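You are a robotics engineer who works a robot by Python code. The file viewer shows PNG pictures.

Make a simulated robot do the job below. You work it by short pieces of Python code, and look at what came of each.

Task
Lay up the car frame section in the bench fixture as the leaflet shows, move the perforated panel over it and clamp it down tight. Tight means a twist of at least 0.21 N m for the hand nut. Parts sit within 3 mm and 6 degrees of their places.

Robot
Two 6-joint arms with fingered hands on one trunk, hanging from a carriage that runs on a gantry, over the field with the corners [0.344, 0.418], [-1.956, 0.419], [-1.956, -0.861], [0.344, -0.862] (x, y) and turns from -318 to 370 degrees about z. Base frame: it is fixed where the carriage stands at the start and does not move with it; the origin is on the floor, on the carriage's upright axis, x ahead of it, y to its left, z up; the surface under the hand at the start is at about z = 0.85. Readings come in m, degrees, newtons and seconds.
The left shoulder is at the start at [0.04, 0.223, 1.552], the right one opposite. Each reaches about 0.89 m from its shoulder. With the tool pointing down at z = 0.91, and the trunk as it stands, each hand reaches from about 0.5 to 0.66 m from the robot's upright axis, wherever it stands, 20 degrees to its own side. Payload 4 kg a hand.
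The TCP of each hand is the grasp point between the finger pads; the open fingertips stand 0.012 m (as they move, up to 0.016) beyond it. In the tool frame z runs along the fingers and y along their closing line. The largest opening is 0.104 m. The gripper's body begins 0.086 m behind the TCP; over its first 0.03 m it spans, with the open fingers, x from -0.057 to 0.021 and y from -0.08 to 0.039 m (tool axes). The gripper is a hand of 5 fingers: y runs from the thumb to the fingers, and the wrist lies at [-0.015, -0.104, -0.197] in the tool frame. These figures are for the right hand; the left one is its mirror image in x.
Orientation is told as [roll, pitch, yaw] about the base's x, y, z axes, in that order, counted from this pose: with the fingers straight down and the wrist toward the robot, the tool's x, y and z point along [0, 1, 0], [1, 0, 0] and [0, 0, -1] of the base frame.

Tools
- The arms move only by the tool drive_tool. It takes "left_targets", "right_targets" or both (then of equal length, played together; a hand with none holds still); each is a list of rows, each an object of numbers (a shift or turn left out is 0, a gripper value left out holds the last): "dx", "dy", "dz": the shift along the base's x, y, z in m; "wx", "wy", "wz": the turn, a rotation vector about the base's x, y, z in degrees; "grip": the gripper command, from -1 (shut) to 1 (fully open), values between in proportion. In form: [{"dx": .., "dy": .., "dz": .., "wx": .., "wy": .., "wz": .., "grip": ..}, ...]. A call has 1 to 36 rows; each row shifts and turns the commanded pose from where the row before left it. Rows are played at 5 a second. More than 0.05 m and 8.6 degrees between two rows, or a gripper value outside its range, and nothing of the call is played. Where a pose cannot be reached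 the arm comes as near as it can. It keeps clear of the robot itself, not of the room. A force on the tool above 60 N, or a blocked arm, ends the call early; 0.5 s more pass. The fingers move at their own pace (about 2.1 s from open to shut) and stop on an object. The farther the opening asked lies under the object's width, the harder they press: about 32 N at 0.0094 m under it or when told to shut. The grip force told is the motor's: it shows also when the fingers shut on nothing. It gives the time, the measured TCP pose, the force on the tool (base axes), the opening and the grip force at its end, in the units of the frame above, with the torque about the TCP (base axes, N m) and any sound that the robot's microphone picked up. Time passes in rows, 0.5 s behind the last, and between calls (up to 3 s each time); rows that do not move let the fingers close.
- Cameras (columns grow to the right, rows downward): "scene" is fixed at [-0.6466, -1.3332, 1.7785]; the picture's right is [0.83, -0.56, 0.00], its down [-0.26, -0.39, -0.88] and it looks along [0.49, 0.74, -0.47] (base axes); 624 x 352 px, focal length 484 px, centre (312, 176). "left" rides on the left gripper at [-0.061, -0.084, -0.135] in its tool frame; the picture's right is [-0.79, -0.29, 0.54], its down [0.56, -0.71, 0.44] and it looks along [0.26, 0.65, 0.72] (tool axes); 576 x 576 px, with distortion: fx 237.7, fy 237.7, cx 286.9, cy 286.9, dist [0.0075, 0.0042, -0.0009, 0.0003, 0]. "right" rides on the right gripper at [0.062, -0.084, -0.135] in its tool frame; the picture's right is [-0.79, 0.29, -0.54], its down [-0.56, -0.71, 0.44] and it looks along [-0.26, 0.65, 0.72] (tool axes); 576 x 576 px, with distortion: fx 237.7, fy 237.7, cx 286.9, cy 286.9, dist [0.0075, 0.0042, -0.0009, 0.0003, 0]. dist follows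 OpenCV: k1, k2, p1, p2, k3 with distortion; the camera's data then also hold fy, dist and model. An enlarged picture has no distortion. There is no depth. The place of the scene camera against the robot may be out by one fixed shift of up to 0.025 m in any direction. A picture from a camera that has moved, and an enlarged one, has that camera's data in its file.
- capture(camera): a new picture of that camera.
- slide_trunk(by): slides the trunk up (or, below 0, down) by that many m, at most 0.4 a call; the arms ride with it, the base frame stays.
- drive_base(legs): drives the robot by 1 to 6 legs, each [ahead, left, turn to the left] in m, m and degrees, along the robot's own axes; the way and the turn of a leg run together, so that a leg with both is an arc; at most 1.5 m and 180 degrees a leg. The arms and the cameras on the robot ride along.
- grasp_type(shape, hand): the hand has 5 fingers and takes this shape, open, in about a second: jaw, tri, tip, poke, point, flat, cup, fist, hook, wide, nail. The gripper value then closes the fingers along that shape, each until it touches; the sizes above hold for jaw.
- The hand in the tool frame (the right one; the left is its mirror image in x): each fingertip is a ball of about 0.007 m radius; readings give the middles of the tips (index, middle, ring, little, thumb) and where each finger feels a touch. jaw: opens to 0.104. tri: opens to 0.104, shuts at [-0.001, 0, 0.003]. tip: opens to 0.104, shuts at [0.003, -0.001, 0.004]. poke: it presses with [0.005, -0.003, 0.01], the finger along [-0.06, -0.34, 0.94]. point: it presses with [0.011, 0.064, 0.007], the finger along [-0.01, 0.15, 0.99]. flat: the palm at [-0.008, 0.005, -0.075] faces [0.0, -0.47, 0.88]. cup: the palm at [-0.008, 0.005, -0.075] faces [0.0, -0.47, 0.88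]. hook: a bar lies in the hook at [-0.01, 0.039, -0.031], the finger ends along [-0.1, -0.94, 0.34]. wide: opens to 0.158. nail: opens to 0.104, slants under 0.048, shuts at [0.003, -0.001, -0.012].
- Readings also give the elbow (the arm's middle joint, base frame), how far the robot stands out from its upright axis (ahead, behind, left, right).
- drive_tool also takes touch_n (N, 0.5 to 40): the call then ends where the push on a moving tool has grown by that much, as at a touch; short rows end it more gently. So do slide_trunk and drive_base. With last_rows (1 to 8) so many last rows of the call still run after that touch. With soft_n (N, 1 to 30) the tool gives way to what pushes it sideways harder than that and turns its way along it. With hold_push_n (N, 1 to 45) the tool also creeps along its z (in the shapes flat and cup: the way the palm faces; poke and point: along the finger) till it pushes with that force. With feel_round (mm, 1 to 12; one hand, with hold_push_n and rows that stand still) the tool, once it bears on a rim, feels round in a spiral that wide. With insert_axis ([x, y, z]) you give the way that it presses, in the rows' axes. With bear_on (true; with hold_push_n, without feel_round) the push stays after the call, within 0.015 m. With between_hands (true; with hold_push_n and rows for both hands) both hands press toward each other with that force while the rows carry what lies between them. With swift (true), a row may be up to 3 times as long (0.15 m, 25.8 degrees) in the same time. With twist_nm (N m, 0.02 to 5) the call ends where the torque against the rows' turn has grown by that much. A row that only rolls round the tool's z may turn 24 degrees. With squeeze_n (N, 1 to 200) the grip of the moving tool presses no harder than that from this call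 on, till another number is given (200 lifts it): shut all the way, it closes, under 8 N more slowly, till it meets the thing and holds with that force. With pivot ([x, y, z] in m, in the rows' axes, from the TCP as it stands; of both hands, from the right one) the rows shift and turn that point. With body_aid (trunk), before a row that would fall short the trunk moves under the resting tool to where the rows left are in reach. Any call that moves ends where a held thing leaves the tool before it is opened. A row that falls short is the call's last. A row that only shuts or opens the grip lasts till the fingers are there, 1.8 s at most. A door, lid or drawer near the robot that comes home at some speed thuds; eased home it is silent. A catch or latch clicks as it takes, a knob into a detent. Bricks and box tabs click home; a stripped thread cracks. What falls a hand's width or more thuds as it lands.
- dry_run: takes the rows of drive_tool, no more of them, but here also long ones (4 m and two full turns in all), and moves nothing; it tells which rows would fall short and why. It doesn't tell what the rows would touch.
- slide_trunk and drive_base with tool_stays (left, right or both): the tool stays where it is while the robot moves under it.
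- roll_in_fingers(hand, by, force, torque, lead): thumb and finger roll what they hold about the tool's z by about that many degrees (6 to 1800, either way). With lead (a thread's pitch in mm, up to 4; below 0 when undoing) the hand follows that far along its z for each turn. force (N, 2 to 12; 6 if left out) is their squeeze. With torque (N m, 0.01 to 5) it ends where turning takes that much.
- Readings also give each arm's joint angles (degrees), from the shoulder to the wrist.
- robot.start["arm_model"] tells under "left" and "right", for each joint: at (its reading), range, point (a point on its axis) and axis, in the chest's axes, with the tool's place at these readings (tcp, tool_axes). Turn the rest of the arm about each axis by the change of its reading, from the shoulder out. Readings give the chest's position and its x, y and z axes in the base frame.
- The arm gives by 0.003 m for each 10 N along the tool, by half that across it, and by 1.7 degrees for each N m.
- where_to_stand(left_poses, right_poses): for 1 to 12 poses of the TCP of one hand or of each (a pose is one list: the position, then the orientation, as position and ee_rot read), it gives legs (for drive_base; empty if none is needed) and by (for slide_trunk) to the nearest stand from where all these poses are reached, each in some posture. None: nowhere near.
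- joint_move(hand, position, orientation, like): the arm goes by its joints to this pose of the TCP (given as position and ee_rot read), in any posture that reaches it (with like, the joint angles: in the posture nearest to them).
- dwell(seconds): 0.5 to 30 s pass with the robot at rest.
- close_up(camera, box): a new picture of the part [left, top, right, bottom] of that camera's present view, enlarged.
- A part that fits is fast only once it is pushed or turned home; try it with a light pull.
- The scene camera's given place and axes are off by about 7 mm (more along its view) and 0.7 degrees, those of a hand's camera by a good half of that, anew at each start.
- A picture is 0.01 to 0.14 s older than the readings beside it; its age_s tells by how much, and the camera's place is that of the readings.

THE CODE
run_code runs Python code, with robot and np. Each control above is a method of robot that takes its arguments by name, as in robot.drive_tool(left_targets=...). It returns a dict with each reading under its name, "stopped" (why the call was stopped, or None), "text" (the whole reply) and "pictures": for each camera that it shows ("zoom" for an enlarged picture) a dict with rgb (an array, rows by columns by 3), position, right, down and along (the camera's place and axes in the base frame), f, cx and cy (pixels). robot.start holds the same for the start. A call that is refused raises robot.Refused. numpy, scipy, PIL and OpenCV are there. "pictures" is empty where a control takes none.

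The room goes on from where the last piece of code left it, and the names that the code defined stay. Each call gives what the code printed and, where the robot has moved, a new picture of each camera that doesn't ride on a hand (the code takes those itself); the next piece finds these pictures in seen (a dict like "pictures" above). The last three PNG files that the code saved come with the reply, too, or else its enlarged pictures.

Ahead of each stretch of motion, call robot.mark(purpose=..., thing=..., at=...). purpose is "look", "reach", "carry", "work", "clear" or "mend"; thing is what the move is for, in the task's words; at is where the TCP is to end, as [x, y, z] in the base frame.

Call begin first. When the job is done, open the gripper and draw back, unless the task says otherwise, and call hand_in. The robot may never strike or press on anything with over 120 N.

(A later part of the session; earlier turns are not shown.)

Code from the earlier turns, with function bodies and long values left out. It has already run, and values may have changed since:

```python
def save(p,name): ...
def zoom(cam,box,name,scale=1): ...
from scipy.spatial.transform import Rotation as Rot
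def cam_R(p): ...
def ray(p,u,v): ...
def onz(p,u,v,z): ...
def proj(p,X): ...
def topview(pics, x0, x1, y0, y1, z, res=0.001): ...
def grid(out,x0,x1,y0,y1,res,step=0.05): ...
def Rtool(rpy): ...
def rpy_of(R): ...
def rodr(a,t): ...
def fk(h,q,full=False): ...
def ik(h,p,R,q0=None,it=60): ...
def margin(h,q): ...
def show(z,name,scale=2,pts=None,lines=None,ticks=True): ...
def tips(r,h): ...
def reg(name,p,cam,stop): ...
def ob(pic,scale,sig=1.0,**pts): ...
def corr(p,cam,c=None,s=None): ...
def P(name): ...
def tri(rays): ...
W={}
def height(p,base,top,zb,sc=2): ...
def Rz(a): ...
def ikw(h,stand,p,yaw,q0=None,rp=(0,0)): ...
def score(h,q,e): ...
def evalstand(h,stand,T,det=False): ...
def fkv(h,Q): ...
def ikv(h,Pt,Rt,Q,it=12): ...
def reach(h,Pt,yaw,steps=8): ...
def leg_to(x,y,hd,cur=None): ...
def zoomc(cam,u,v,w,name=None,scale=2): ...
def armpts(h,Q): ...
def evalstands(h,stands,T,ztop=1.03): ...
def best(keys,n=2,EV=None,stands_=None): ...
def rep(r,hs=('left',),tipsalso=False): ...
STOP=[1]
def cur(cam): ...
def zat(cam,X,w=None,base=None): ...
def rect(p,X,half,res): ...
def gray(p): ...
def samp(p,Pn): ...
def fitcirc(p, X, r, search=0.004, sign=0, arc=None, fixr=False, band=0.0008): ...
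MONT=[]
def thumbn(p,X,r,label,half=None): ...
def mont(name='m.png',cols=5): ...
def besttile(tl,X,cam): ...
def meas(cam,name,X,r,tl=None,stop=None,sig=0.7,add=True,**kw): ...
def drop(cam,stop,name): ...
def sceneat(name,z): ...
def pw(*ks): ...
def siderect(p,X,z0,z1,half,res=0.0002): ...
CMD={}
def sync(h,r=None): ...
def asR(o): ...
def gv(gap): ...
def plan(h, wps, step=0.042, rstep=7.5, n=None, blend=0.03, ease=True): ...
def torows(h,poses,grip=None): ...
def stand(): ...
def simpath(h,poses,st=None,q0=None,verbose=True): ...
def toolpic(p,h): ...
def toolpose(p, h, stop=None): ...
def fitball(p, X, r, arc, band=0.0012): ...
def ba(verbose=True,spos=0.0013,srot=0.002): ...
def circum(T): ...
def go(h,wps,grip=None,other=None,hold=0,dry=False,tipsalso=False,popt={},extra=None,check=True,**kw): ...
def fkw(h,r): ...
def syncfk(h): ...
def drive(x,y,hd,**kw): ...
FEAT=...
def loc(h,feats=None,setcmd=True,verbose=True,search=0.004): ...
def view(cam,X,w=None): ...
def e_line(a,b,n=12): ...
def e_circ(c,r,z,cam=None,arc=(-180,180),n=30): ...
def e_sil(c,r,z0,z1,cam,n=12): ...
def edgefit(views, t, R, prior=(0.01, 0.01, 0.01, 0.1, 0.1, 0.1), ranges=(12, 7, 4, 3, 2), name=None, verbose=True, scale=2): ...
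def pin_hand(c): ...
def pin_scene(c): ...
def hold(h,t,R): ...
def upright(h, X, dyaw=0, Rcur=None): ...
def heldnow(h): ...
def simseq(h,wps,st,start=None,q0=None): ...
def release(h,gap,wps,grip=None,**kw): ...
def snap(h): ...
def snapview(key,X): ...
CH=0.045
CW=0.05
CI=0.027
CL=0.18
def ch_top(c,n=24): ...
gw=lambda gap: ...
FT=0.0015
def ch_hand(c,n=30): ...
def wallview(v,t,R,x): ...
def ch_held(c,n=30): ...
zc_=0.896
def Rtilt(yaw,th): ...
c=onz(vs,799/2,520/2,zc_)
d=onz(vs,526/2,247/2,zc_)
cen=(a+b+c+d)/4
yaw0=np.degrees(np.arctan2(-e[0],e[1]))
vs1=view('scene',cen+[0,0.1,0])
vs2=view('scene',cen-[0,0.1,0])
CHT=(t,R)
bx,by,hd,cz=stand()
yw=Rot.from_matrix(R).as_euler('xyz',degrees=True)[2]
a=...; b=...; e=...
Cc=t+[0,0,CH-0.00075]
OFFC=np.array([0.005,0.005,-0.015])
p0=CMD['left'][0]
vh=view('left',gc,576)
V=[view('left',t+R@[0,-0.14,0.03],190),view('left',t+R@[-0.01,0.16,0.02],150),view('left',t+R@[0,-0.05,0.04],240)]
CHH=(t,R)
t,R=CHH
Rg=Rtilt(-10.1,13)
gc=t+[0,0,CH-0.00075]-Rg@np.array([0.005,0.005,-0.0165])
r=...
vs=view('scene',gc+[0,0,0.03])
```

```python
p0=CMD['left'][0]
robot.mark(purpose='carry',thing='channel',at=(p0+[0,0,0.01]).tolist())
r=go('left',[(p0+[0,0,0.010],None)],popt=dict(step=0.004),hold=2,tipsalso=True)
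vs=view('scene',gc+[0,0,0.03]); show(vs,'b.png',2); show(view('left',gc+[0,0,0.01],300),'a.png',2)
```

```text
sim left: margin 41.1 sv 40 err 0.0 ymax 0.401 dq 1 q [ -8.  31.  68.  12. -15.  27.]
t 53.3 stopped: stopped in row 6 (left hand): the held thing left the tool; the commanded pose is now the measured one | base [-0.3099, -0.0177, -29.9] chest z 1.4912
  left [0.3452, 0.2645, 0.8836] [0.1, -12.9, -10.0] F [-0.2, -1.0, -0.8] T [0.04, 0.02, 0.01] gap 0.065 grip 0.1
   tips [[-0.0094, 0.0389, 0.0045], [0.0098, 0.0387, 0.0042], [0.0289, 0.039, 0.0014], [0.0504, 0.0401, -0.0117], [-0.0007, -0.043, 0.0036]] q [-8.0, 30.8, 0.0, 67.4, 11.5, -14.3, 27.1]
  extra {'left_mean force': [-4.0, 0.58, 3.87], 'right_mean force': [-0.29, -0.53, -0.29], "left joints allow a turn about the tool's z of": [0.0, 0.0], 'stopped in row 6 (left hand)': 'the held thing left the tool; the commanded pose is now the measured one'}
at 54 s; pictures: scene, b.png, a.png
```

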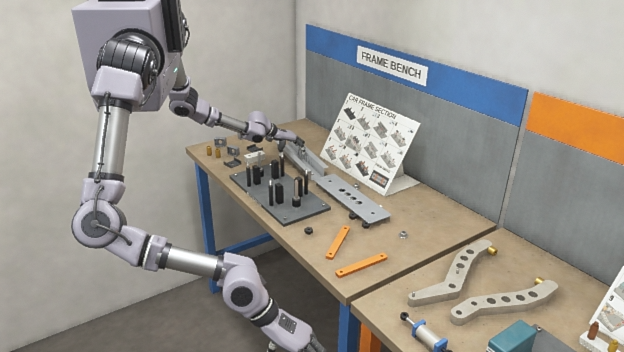

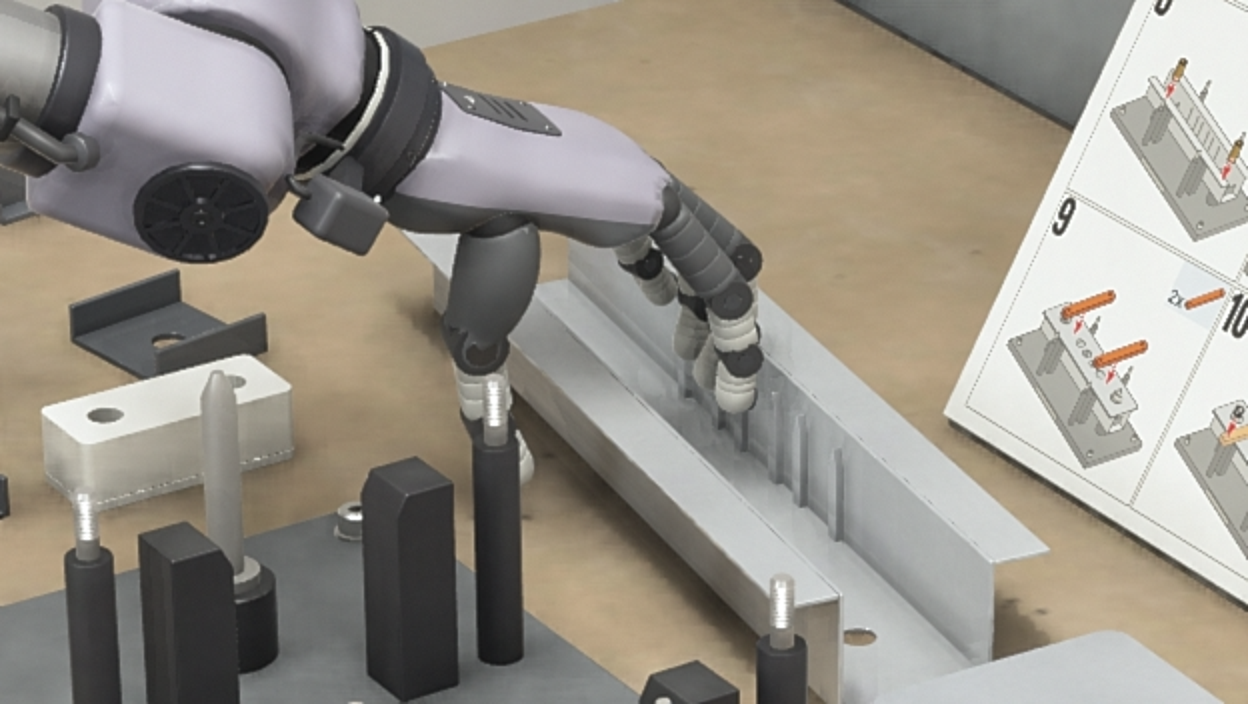

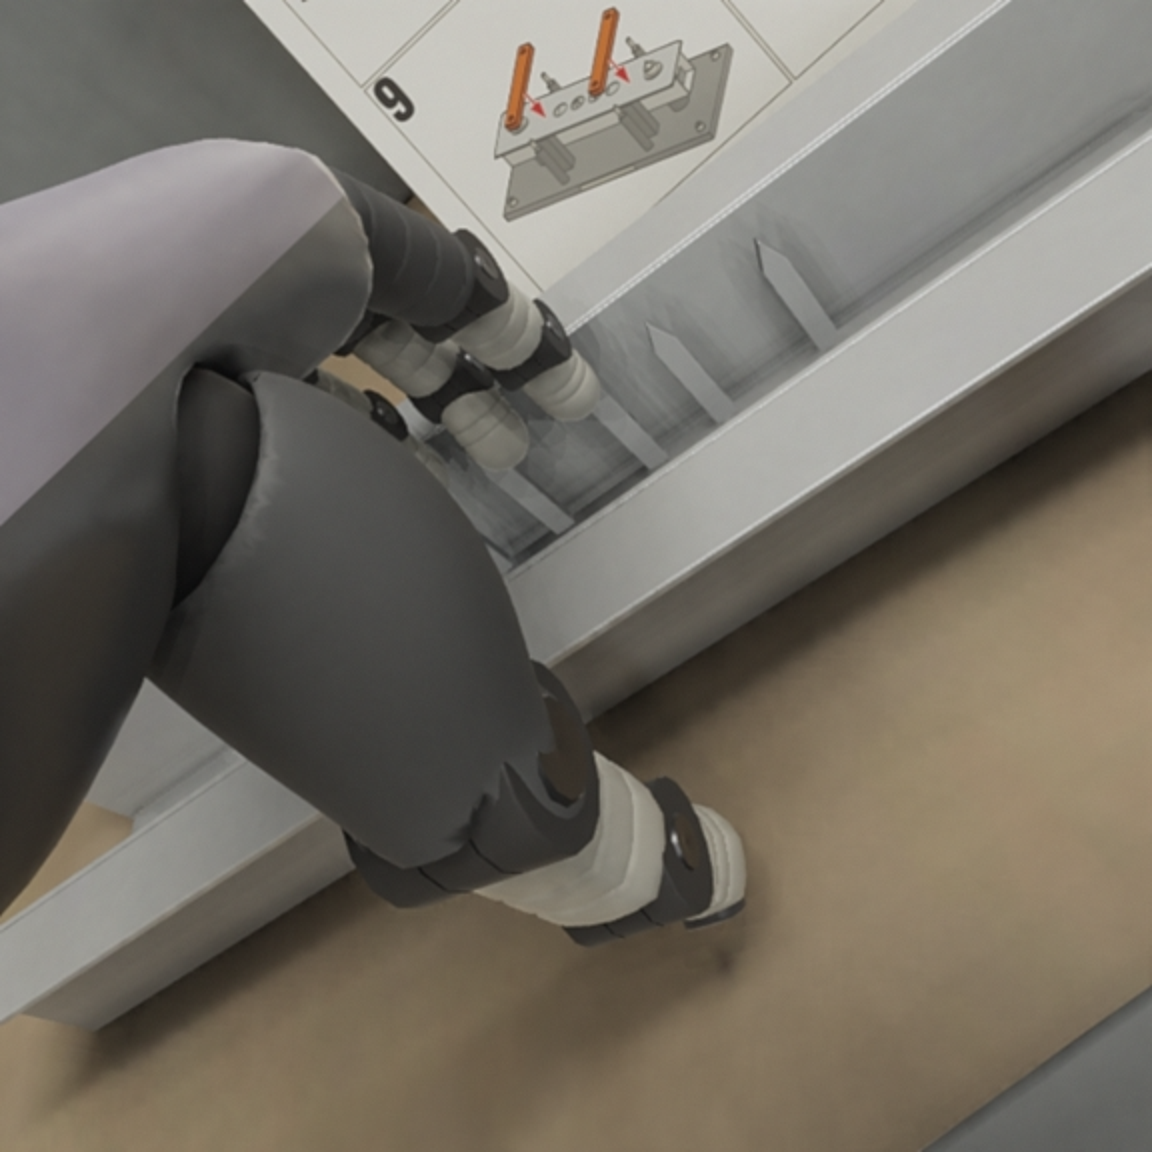

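```python
vs=view('scene',gc+[0,0,0.03])
b=onz(vs,768/2,609/2,zc_); c=onz(vs,1050/2,548/2,zc_); print(b,c,np.linalg.norm(b-c))
e=c-b; yaw0=np.degrees(np.arctan2(e[1],e[0])); cen=(b+c)/2+Rz(yaw0)@[0,0.18,0]; print(cen,yaw0)
vs1=view('scene',cen+[0,0.1,0]); vs2=view('scene',cen-[0,0.1,0])
t,R=edgefit([(vs1,ch_top),(vs2,ch_top)],cen-[0,0,CH],Rz(yaw0),prior=(.005,.005,1e-5,1e-4,1e-4,.03),ranges=(20,12,8,4,3,2),name='a.png'); CHT=(t,R)
for k in ('pnL','pn4'): 
    v=view('scene',W[k]); print(k,(fitcirc(v,W[k],FEAT[k][0],search=0.002,sign=1)[0]-W[k])*1e3)
yw=Rot.from_matrix(R).as_euler('xyz',degrees=True)[2]
g=t+R@[0.04,0,0.027]; print(g)
res=[]
for hd in (-30,-20,-40):
 for x in (-0.31,-0.27,-0.23,-0.19):
  for y in (-0.07,-0.018,0.04):
   for cz in (1.491,1.551):
    st=(x,y,hd,cz); s0=[g+[0,0,0.06],Rtilt(yw,-25)]
    a,q,e=simseq('left',[(g,None)],st,s0)
    b,q,e=simseq('left',[(g+[0,0,0.14],Rtilt(yw,-25)),([.189,.076,1.01],Rtilt(0,-25)),([.189,.076,.925],None)],st,list(e),q)
    if ' e  0' in a and ' e  0' in b: print(st,a,'|',b)
```

```text
[0.2949 0.0924 0.896 ] [0.3984 0.0772 0.896 ] 0.10456202096197766
[0.3728 0.2629 0.896 ] -8.364662022541976
fit t [0.3748 0.2612 0.851 ] rpy [ 0.   -0.   -8.45] inl ['52/72', '53/72'] sd [0.08 0.17 0.01] [0.01 0.01 0.04]
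pnL [0.283  0.1611 0.    ]
pn4 [-0.1659  0.1083  0.    ]
[0.4144 0.2553 0.878 ]
(-0.27, 0.04, -30, 1.491) m 20 sv 14 e  0 y0.35 dq 15 | m  8 sv 47 e  0 y0.39 dq 17
(-0.23, -0.07, -30, 1.491) m 40 sv 46 e  0 y0.33 dq 11 | m 20 sv 61 e  0 y0.43 dq 12
(-0.23, -0.018, -30, 1.491) m 41 sv 62 e  0 y0.36 dq 10 | m 14 sv 74 e  0 y0.42 dq 11
(-0.23, 0.04, -30, 1.491) m 36 sv 72 e  0 y0.38 dq  9 | m  3 sv 84 e  0 y0.42 dq 11
(-0.19, -0.07, -30, 1.491) m 47 sv 76 e  0 y0.37 dq  8 | m 15 sv 57 e  0 y0.46 dq 13
(-0.19, -0.07, -30, 1.551) m 30 sv 29 e  0 y0.33 dq 14 | m 18 sv 55 e  0 y0.41 dq 15
(-0.19, -0.018, -30, 1.491) m 43 sv 89 e  0 y0.39 dq  8 | m  9 sv 79 e  0 y0.46 dq 11
(-0.19, -0.018, -30, 1.551) m 38 sv 51 e  0 y0.35 dq 12 | m  9 sv 70 e  0 y0.42 dq 14
(-0.23, -0.018, -20, 1.491) m 23 sv 21 e  0 y0.33 dq 14 | m  2 sv 50 e  0 y0.35 dq 15
(-0.19, -0.07, -20, 1.491) m 36 sv 62 e  0 y0.33 dq 10 | m  9 sv 76 e  0 y0.37 dq 11
(-0.27, -0.018, -40, 1.491) m 39 sv 40 e  0 y0.36 dq 11 | m 21 sv 51 e  0 y0.47 dq 13
(-0.27, 0.04, -40, 1.491) m 45 sv 55 e  0 y0.39 dq 10 | m 16 sv 68 e  0 y0.47 dq 12
(-0.23, -0.018, -40, 1.491) m 53 sv 71 e  0 y0.41 dq  8 | m 16 sv 18 e  0 y0.49 dq 14
(-0.23, -0.018, -40, 1.551) m 28 sv 23 e  0 y0.35 dq 15 | m 22 sv 51 e  0 y0.46 dq 16
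(-0.23, 0.04, -40, 1.491) m 47 sv 82 e  0 y0.43 dq  8 | m 14 sv 64 e  0 y0.51 dq 12
(-0.23, 0.04, -40, 1.551) m 37 sv 44 e  0 y0.38 dq 13 | m 14 sv 64 e  0 y0.46 dq 14
(-0.19, -0.07, -40, 1.551) m 44 sv 48 e  0 y0.36 dq 12 | m 20 sv 44 e  0 y0.45 dq 14
(-0.19, -0.018, -40, 1.551) m 47 sv 64 e  0 y0.39 dq 10 | m 18 sv 68 e  0 y0.48 dq 12
(-0.19, 0.04, -40, 1.491) m 48 sv 98 e  0 y0.46 dq  7 | m  8 sv 46 e  0 y0.53 dq 13
(-0.19, 0.04, -40, 1.551) m 42 sv 77 e  0 y0.42 dq 10 | m  9 sv 87 e  0 y0.49 dq 11
at 54 s; pictures: a.png
```

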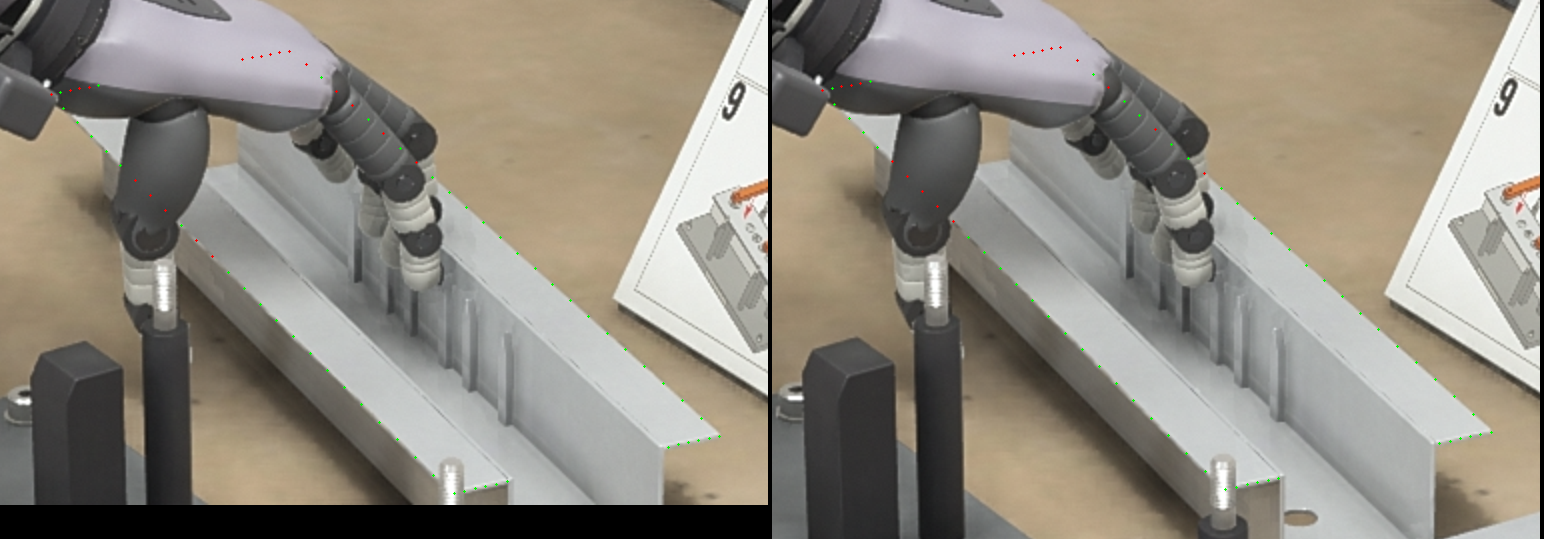

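```python
t,R=CHT; Rg=Rtilt(yw,-25); p0=CMD['left'][0]
def chpt(hz,depth,y=-0.002): return t+R@[CI+hz,y,CH-depth]
hv=chpt(0.0133,-0.035)
robot.mark(purpose='mend',thing='channel',at=hv.tolist())
r=go('left',[(p0+[0,0,0.05],CMD['left'][1]),(hv+[-0.095,0,0.035],Rg)])
r=robot.grasp_type(shape='tri',hand='left'); rep(r,())
st=stand(); r=drive(st[0]+0.095,st[1],st[2])
r=go('left',[(hv,Rg)],grip=gv(0.04),hold=3,tipsalso=True)
tp,tR=loc('left'); MONT.clear()
vh=view('left',hv,576); show(vh,'a.png',2); vs=view('scene',hv); show(vs,'b.png',2)
```

```text
sim left: margin 39.8 sv 49 err 0.0 ymax 0.441 dq 11 q [  6.  39.  79.  35. -75.  15.]
t 55.7 stopped: None | base [-0.3099, -0.0176, -29.9] chest z 1.4912
  left [0.3184, 0.2525, 0.9667] [-0.1, 24.7, -8.6] F [0.5, 0.4, 0.5] T [0.01, 0.0, -0.02] gap 0.0828 grip 0.0
  extra {"left joints allow a turn about the tool's z of": [60.0, -100.0]}
  fk-cmd mm [-1.8 -1.3  1. ]
t 56.6 stopped: None | base [-0.3099, -0.0177, -29.9] chest z 1.4912
t 58.0 stopped: None | base [-0.2034, -0.0154, -29.8] chest z 1.4929
  left [0.4186, 0.2508, 0.9666] [0.1, 24.9, -8.7] F [0.8, 0.0, -0.8] T [0.0, 0.0, -0.01] gap 0.1036 grip 0.2
  right [-0.1363, -0.6668, 0.9149] [0.0, -0.1, -44.8] F [-1.3, -0.5, 0.2] T [0.0, 0.01, 0.01] gap 0.1038 grip 0.2
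sim left: margin 44.3 sv 96 err 0.0 ymax 0.384 dq 7 q [  6.  35.  73.  33. -71.  12.]
t 59.3 stopped: None | base [-0.2029, -0.0154, -29.8] chest z 1.4929
  left [0.4145, 0.2539, 0.9303] [-0.1, 25.0, -8.7] F [0.0, -0.4, -0.3] T [0.0, 0.02, 0.02] gap 0.0481 grip 0.0
   tips [[-0.008, 0.0305, 0.0043], [0.0095, 0.0306, 0.0039], [0.026, -0.0063, -0.0544], [0.042, -0.0092, -0.0623], [-0.0001, -0.0307, 0.003]] q [6.2, 35.3, 0.0, 73.0, 33.1, -70.5, 12.3]
  extra {'left_mean force': [0.15, 0.07, -0.27], 'right_mean force': [0.07, -0.21, -0.18], "left joints allow a turn about the tool's z of": [50.0, -90.0]}
  fk-cmd mm [ 0.9 -0.9 -0.1]
loc left [('scFL', 0.0)] 
  corr [ 0.2  0.2 -0.1] [ 0.01 -0.01 -0.01] tool [0.4152 0.2523 0.9319] [-0.38 24.87 -8.66] -cmd [ 0.8 -1.   0.9] [-0.38 -0.13 -0.21]
at 59 s; pictures: scene, a.png, b.png
```

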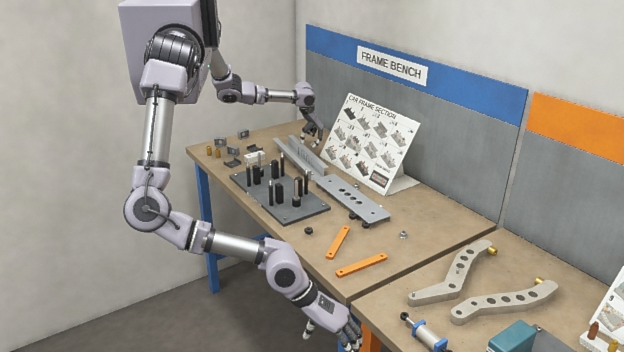

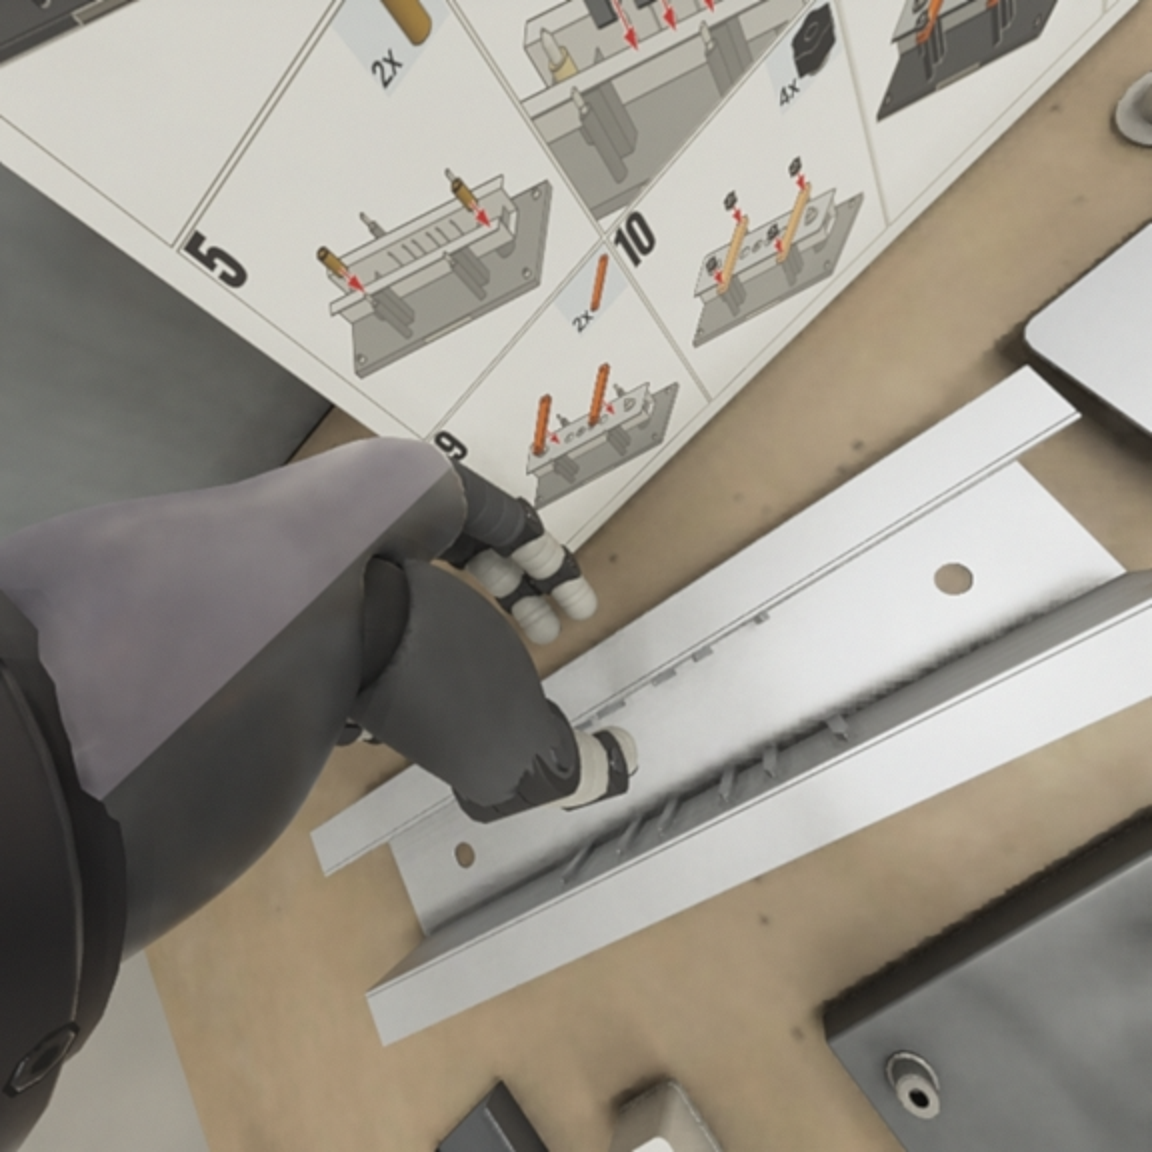

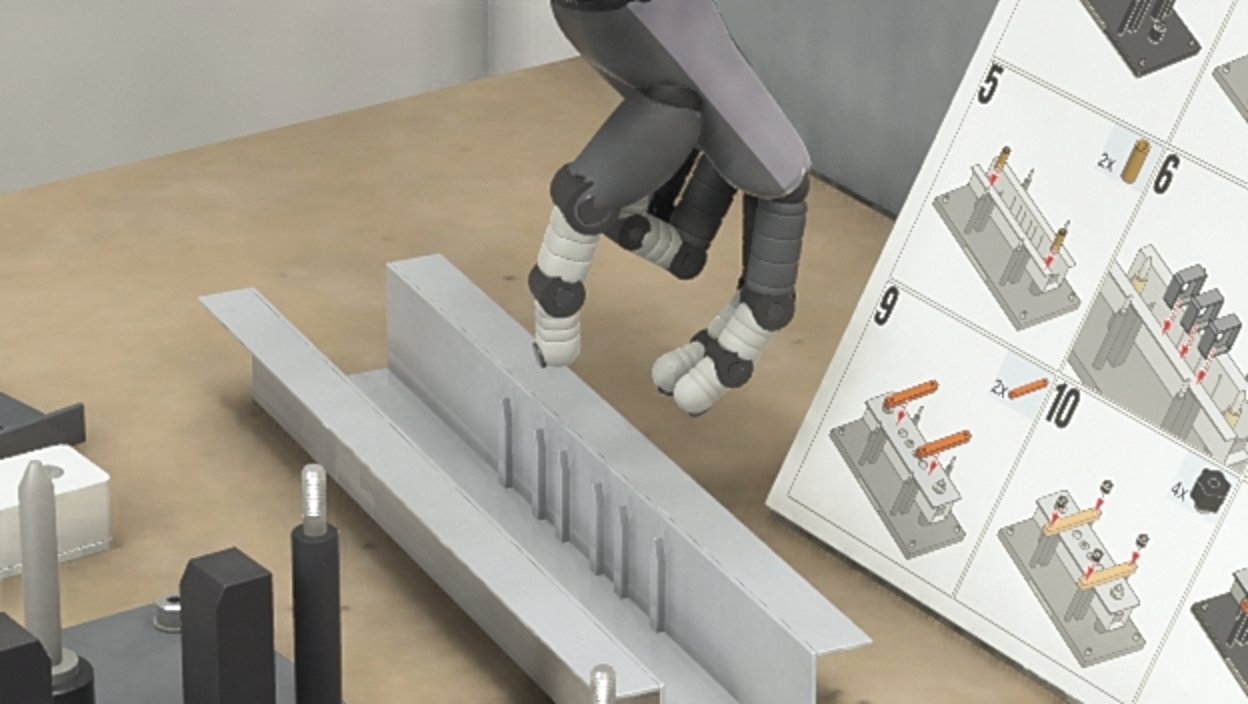

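```python
def ch_held(c,n=30):
    E=[e_line([-CW,-CL,CH],[-CW,CL,CH],50),e_line([CW,-CL,CH],[CW,-0.04,CH],n),e_line([CW,0.13,CH],[CW,CL,CH],8),e_circ((0,0.135),.0066,FT,None,n=20),e_circ((0,-0.135),.0066,FT,None,n=20)]
    for y in (-CL,CL): E+=[e_line([-CW,y,CH],[-CI-0.002,y,CH],8),e_line([CW,y,CH],[CI+0.002,y,CH],8),e_line([0.02,y,FT/2 if y>0 else FT],[-0.02,y,FT/2 if y>0 else FT],8)]
    return E
def chviews(t,R): return [view('left',t+R@[0.01,-0.14,0.03],190),view('left',t+R@[0,0.155,0.03],150),view('left',t+R@[-0.01,-0.04,0.04],240)]
t,R=edgefit([(v,ch_held) for v in chviews(*CHT)],*CHT,prior=(.004,.004,.004,.004,.004,.01),ranges=(14,8,4,3,2),name='c.png',scale=1); CHH=(t,R)
yw=Rot.from_matrix(R).as_euler('xyz',degrees=True)[2]; Rg=Rtilt(yw,-25)
def chpt(hz,depth,y=-0.002): return t+R@[CI+hz,y,CH-depth]
robot.mark(purpose='mend',thing='channel',at=chpt(0.003,0.0185).tolist())
poses=plan('left',[(chpt(0.0133,-0.02),Rg),(chpt(0.0133,0.016),None)],step=0.018); grips=[gv(0.04)]*len(poses)
for k in range(1,6):
    poses.append((chpt(0.0133-0.0103*k/5,0.016+0.0025*k/5),Rg)); grips.append(gv(0.04*(1-k/5)))
rows=torows('left',poses,grips)+[dict(grip=-1),dict(),dict()]
simpath('left',poses); txt=robot.dry_run(left_targets=rows)['text']; assert 'every row is in reach' in txt,txt
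r=robot.drive_tool(left_targets=rows,squeeze_n=28); rep(r,('left',),True); STOP[0]+=1; CMD['left']=list(poses[-1])
vh=view('left',hv,576); show(vh,'a.png',2); vs=view('scene',chpt(0,0)); show(vs,'b.png',2)
```

```text
fit t [0.3767 0.2619 0.8515] rpy [ 0.13 -0.09 -8.52] inl ['59/59', '50/65', '63/63'] sd [0.02 0.04 0.03] [0.03 0.04 0.01]
sim left: margin 41.5 sv 81 err 0.0 ymax 0.380 dq 4 q [  9.  31.  62.  30. -63.   7.]
t 63.1 stopped: None | base [-0.205, -0.0146, -30.0] chest z 1.4928
  left [0.4045, 0.2571, 0.8759] [0.2, 24.2, -8.5] F [1.6, -1.2, -0.9] T [-0.02, -0.37, 0.0] gap 0.0011 grip 27.9
   tips [[-0.0057, 0.0061, 0.0036], [0.0103, 0.0084, 0.0044], [0.0269, -0.0068, -0.0631], [0.0417, -0.0097, -0.0685], [0.0004, -0.006, 0.0021]] q [7.7, 31.1, 0.0, 62.7, 30.0, -61.7, 8.0]
  extra {'left_mean force': [1.02, -0.18, 0.14], 'left_touch': [[-0.0059, 0.0028, 0.0042], [0.0095, 0.0043, 0.0095], None, None, [0.0, -0.002, -0.0006]], 'right_mean force': [-0.03, -0.06, 0.05], "left joints allow a turn about the tool's z of": [40.0, -80.0]}
at 63 s; pictures: scene, c.png, a.png, b.png
```

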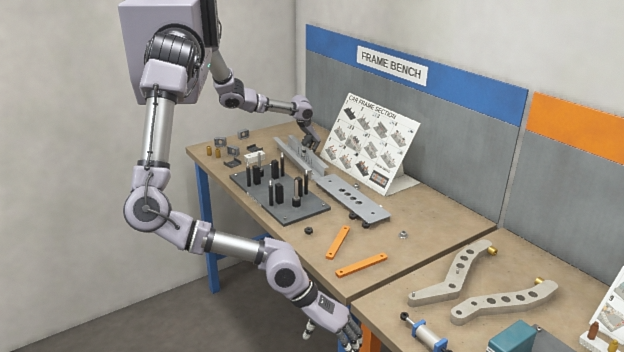

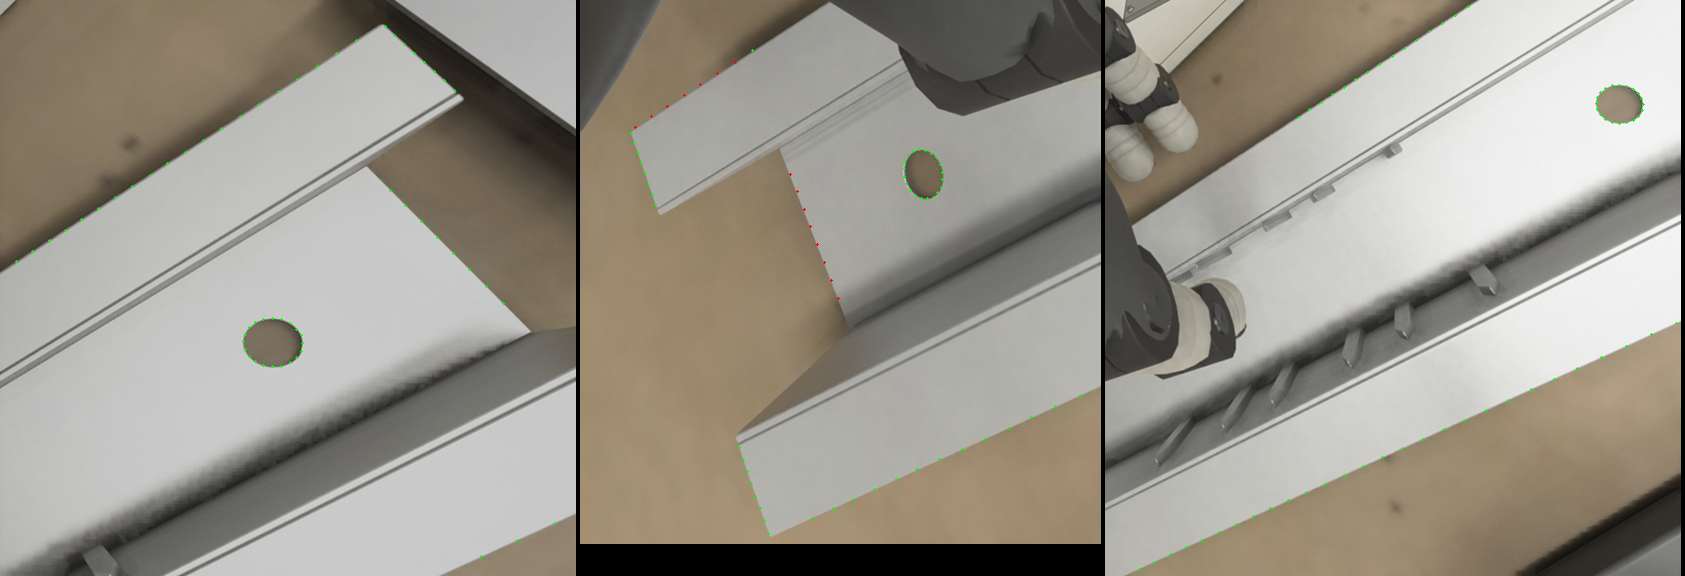

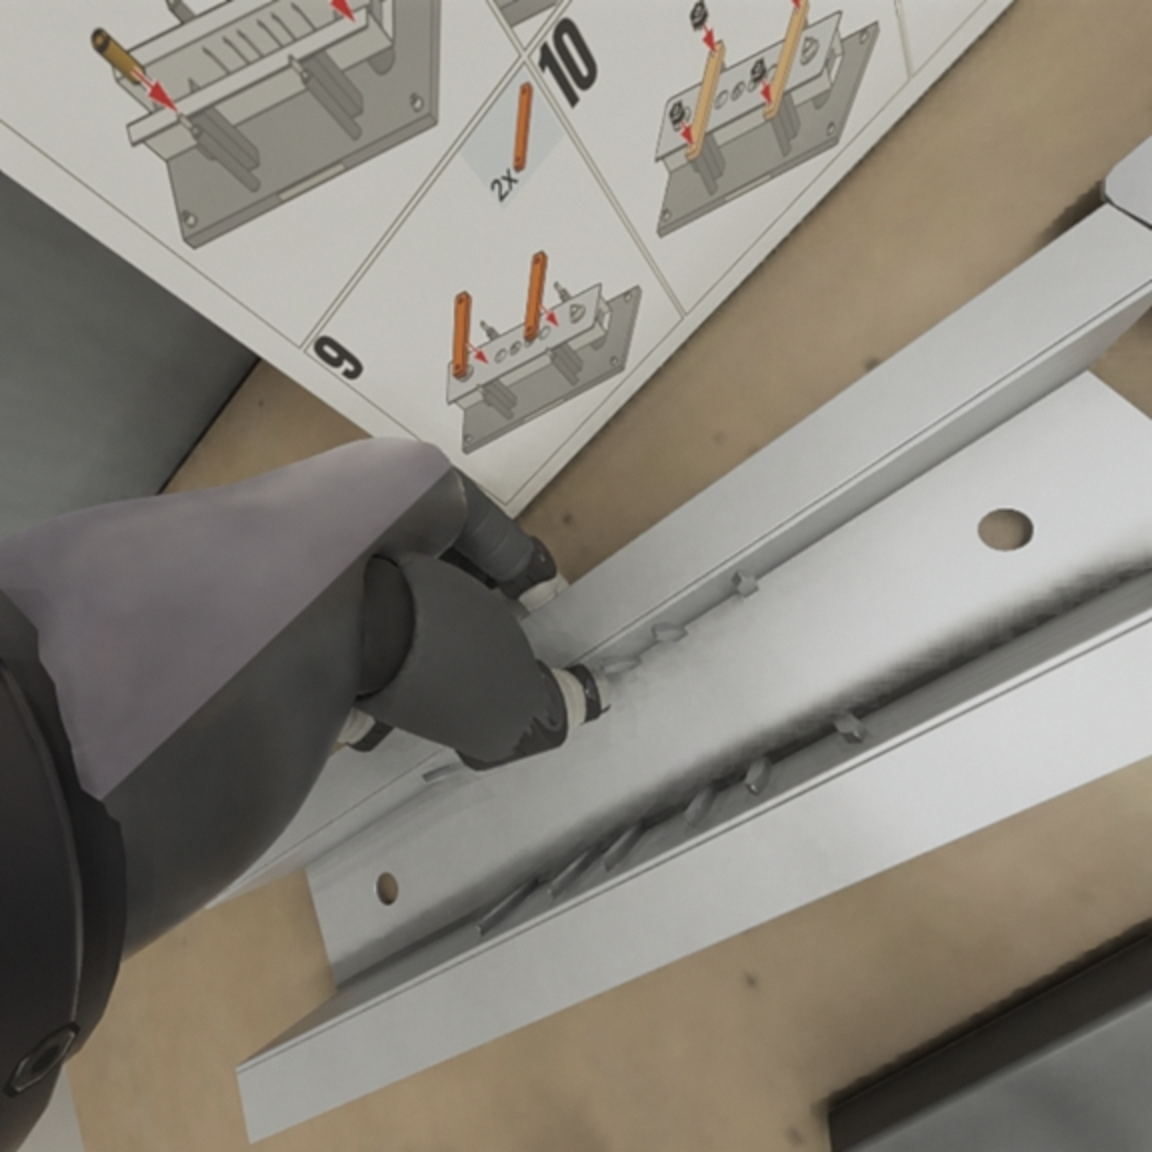

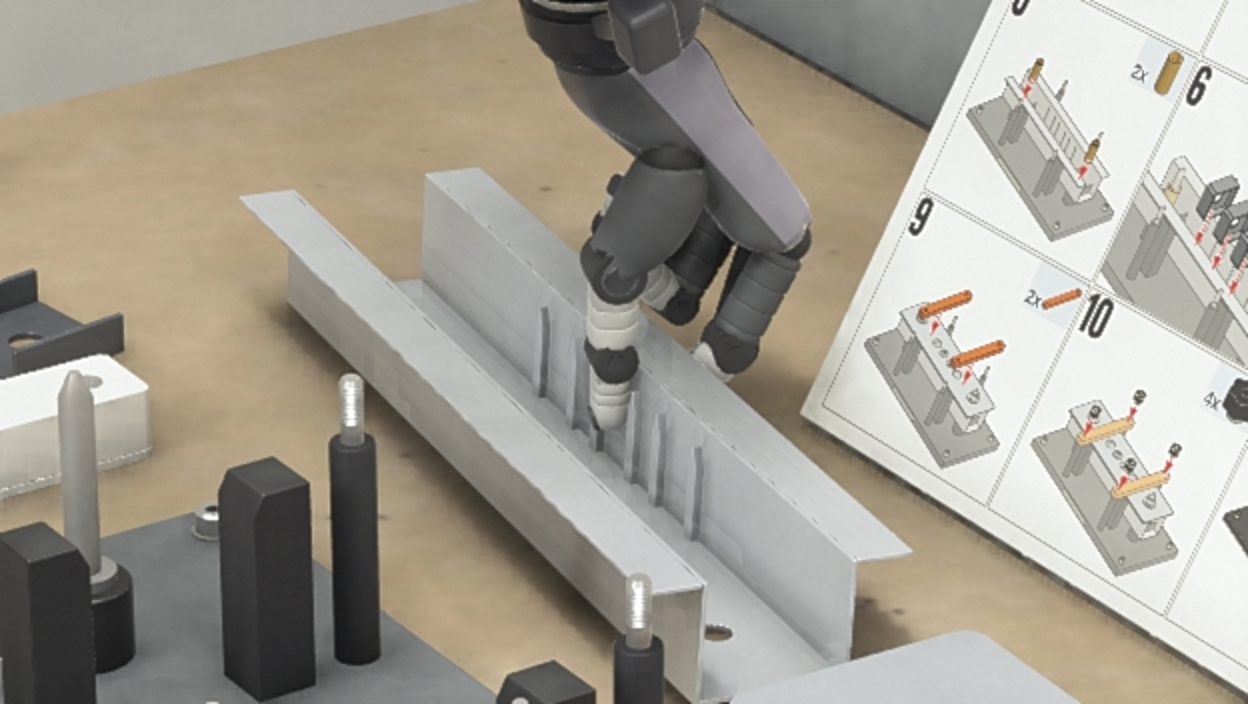

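```python
p0=CMD['left'][0]
robot.mark(purpose='carry',thing='channel',at=(p0+[0,0,0.015]).tolist())
r=go('left',[(p0+[0,0,0.015],None)],popt=dict(step=0.005),hold=2,tipsalso=True)
tp,tR=loc('left'); MONT.clear()
vh=view('left',hv,576); show(vh,'a.png',2); vs=view('scene',chpt(0,0)); show(vs,'b.png',2)
```

```text
sim left: margin 42.2 sv 86 err 0.0 ymax 0.369 dq 1 q [  7.  32.  66.  31. -65.   9.]
t 65.4 stopped: None | base [-0.205, -0.0146, -30.0] chest z 1.4929
  left [0.404, 0.256, 0.8909] [0.2, 25.0, -8.5] F [-1.0, 0.5, -11.4] T [-0.04, -0.34, 0.01] gap 0.0007 grip 27.6
   tips [[-0.0055, 0.0067, 0.0042], [0.0103, 0.0084, 0.0044], [0.0269, -0.005, -0.0659], [0.0428, -0.0073, -0.0703], [0.0004, -0.006, 0.0021]] q [7.0, 32.4, 0.0, 66.2, 30.9, -65.0, 9.4]
  extra {'left_mean force': [-0.09, 0.15, -11.02], 'left_touch': [[-0.0062, 0.0035, 0.0045], [0.0074, 0.0039, 0.0088], None, None, [0.0008, -0.0018, -0.001]], 'right_mean force': [0.03, -0.17, 0.1], "left joints allow a turn about the tool's z of": [40.0, -80.0]}
  fk-cmd mm [ 0.   0.8 -0.1]
loc left [] 
  corr [0. 0. 0.] [0. 0. 0.] tool [0.4048 0.2554 0.8916] [ 0.01 24.96 -8.53] -cmd [-1.2 -0.  -1.4] [ 0.01 -0.04 -0.  ]
at 65 s; pictures: scene, a.png, b.png
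```

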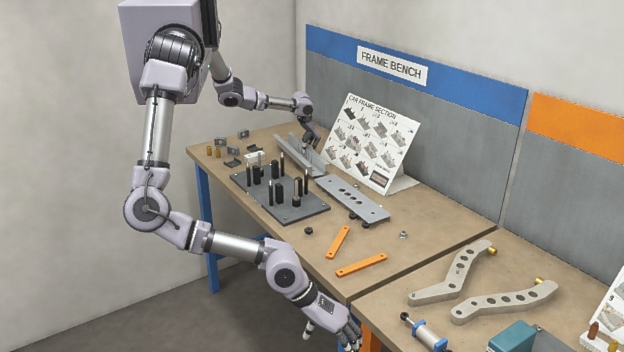

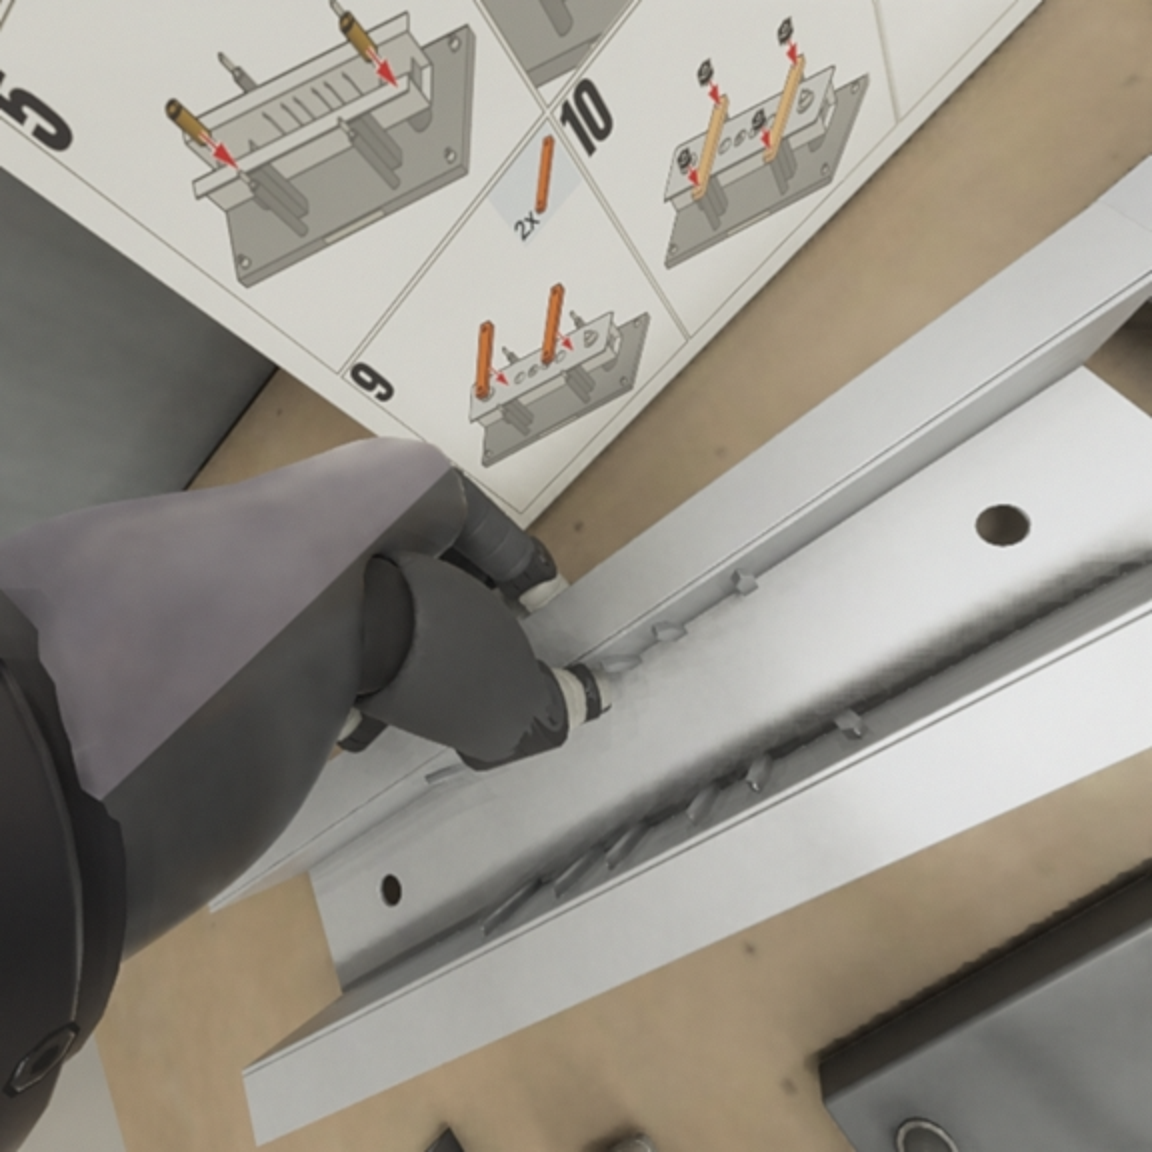

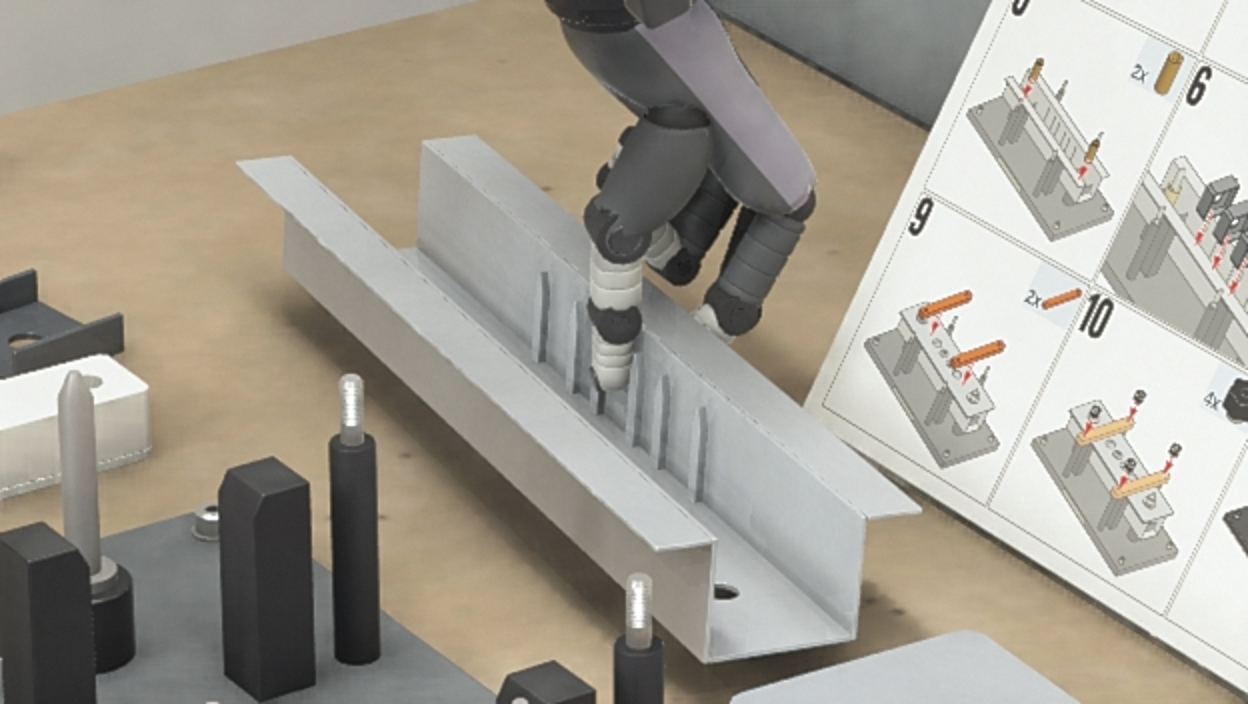

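```python
def ch_scene(c,n=24):
    E=[e_line([-CW,-CL,CH],[-CW,CL,CH],40),e_line([CW,-CL,CH],[CW,-0.06,CH],14),e_line([CW,0.06,CH],[CW,CL,CH],14)]
    for y in (-CL,CL): E+=[e_line([-CW,y,CH],[-CI-0.002,y,CH],6),e_line([CW,y,CH],[CI+0.002,y,CH],6)]
    return E
vs=view('scene',chpt(0,0)); 
tI=CHH[0]+[-0.001,0,0.0145]; RI=CHH[1]@Rot.from_euler('y',4,degrees=True).as_matrix(); tI=tI+[-0.002,0,0.002]
V=[(v,ch_held) for v in chviews(tI,RI)]+[(vs,ch_scene)]
t,R=edgefit(V,tI,RI,prior=(.004,.004,.004,.03,.06,.03),ranges=(30,20,12,8,4,3,2),name='a.png',scale=1); hold('left',t,R)
```

```text
fit t [0.3751 0.2613 0.8674] rpy [-0.17  3.88 -7.63] inl ['34/37', '22/50', '18/23', '88/92'] sd [0.03 0.04 0.03] [0.02 0.05 0.01]
held [ 0.0014 -0.0172  0.0347] axis in tool [ 0.0042 -0.3597 -0.9331]
at 65 s; pictures: none, as the robot has not moved
```

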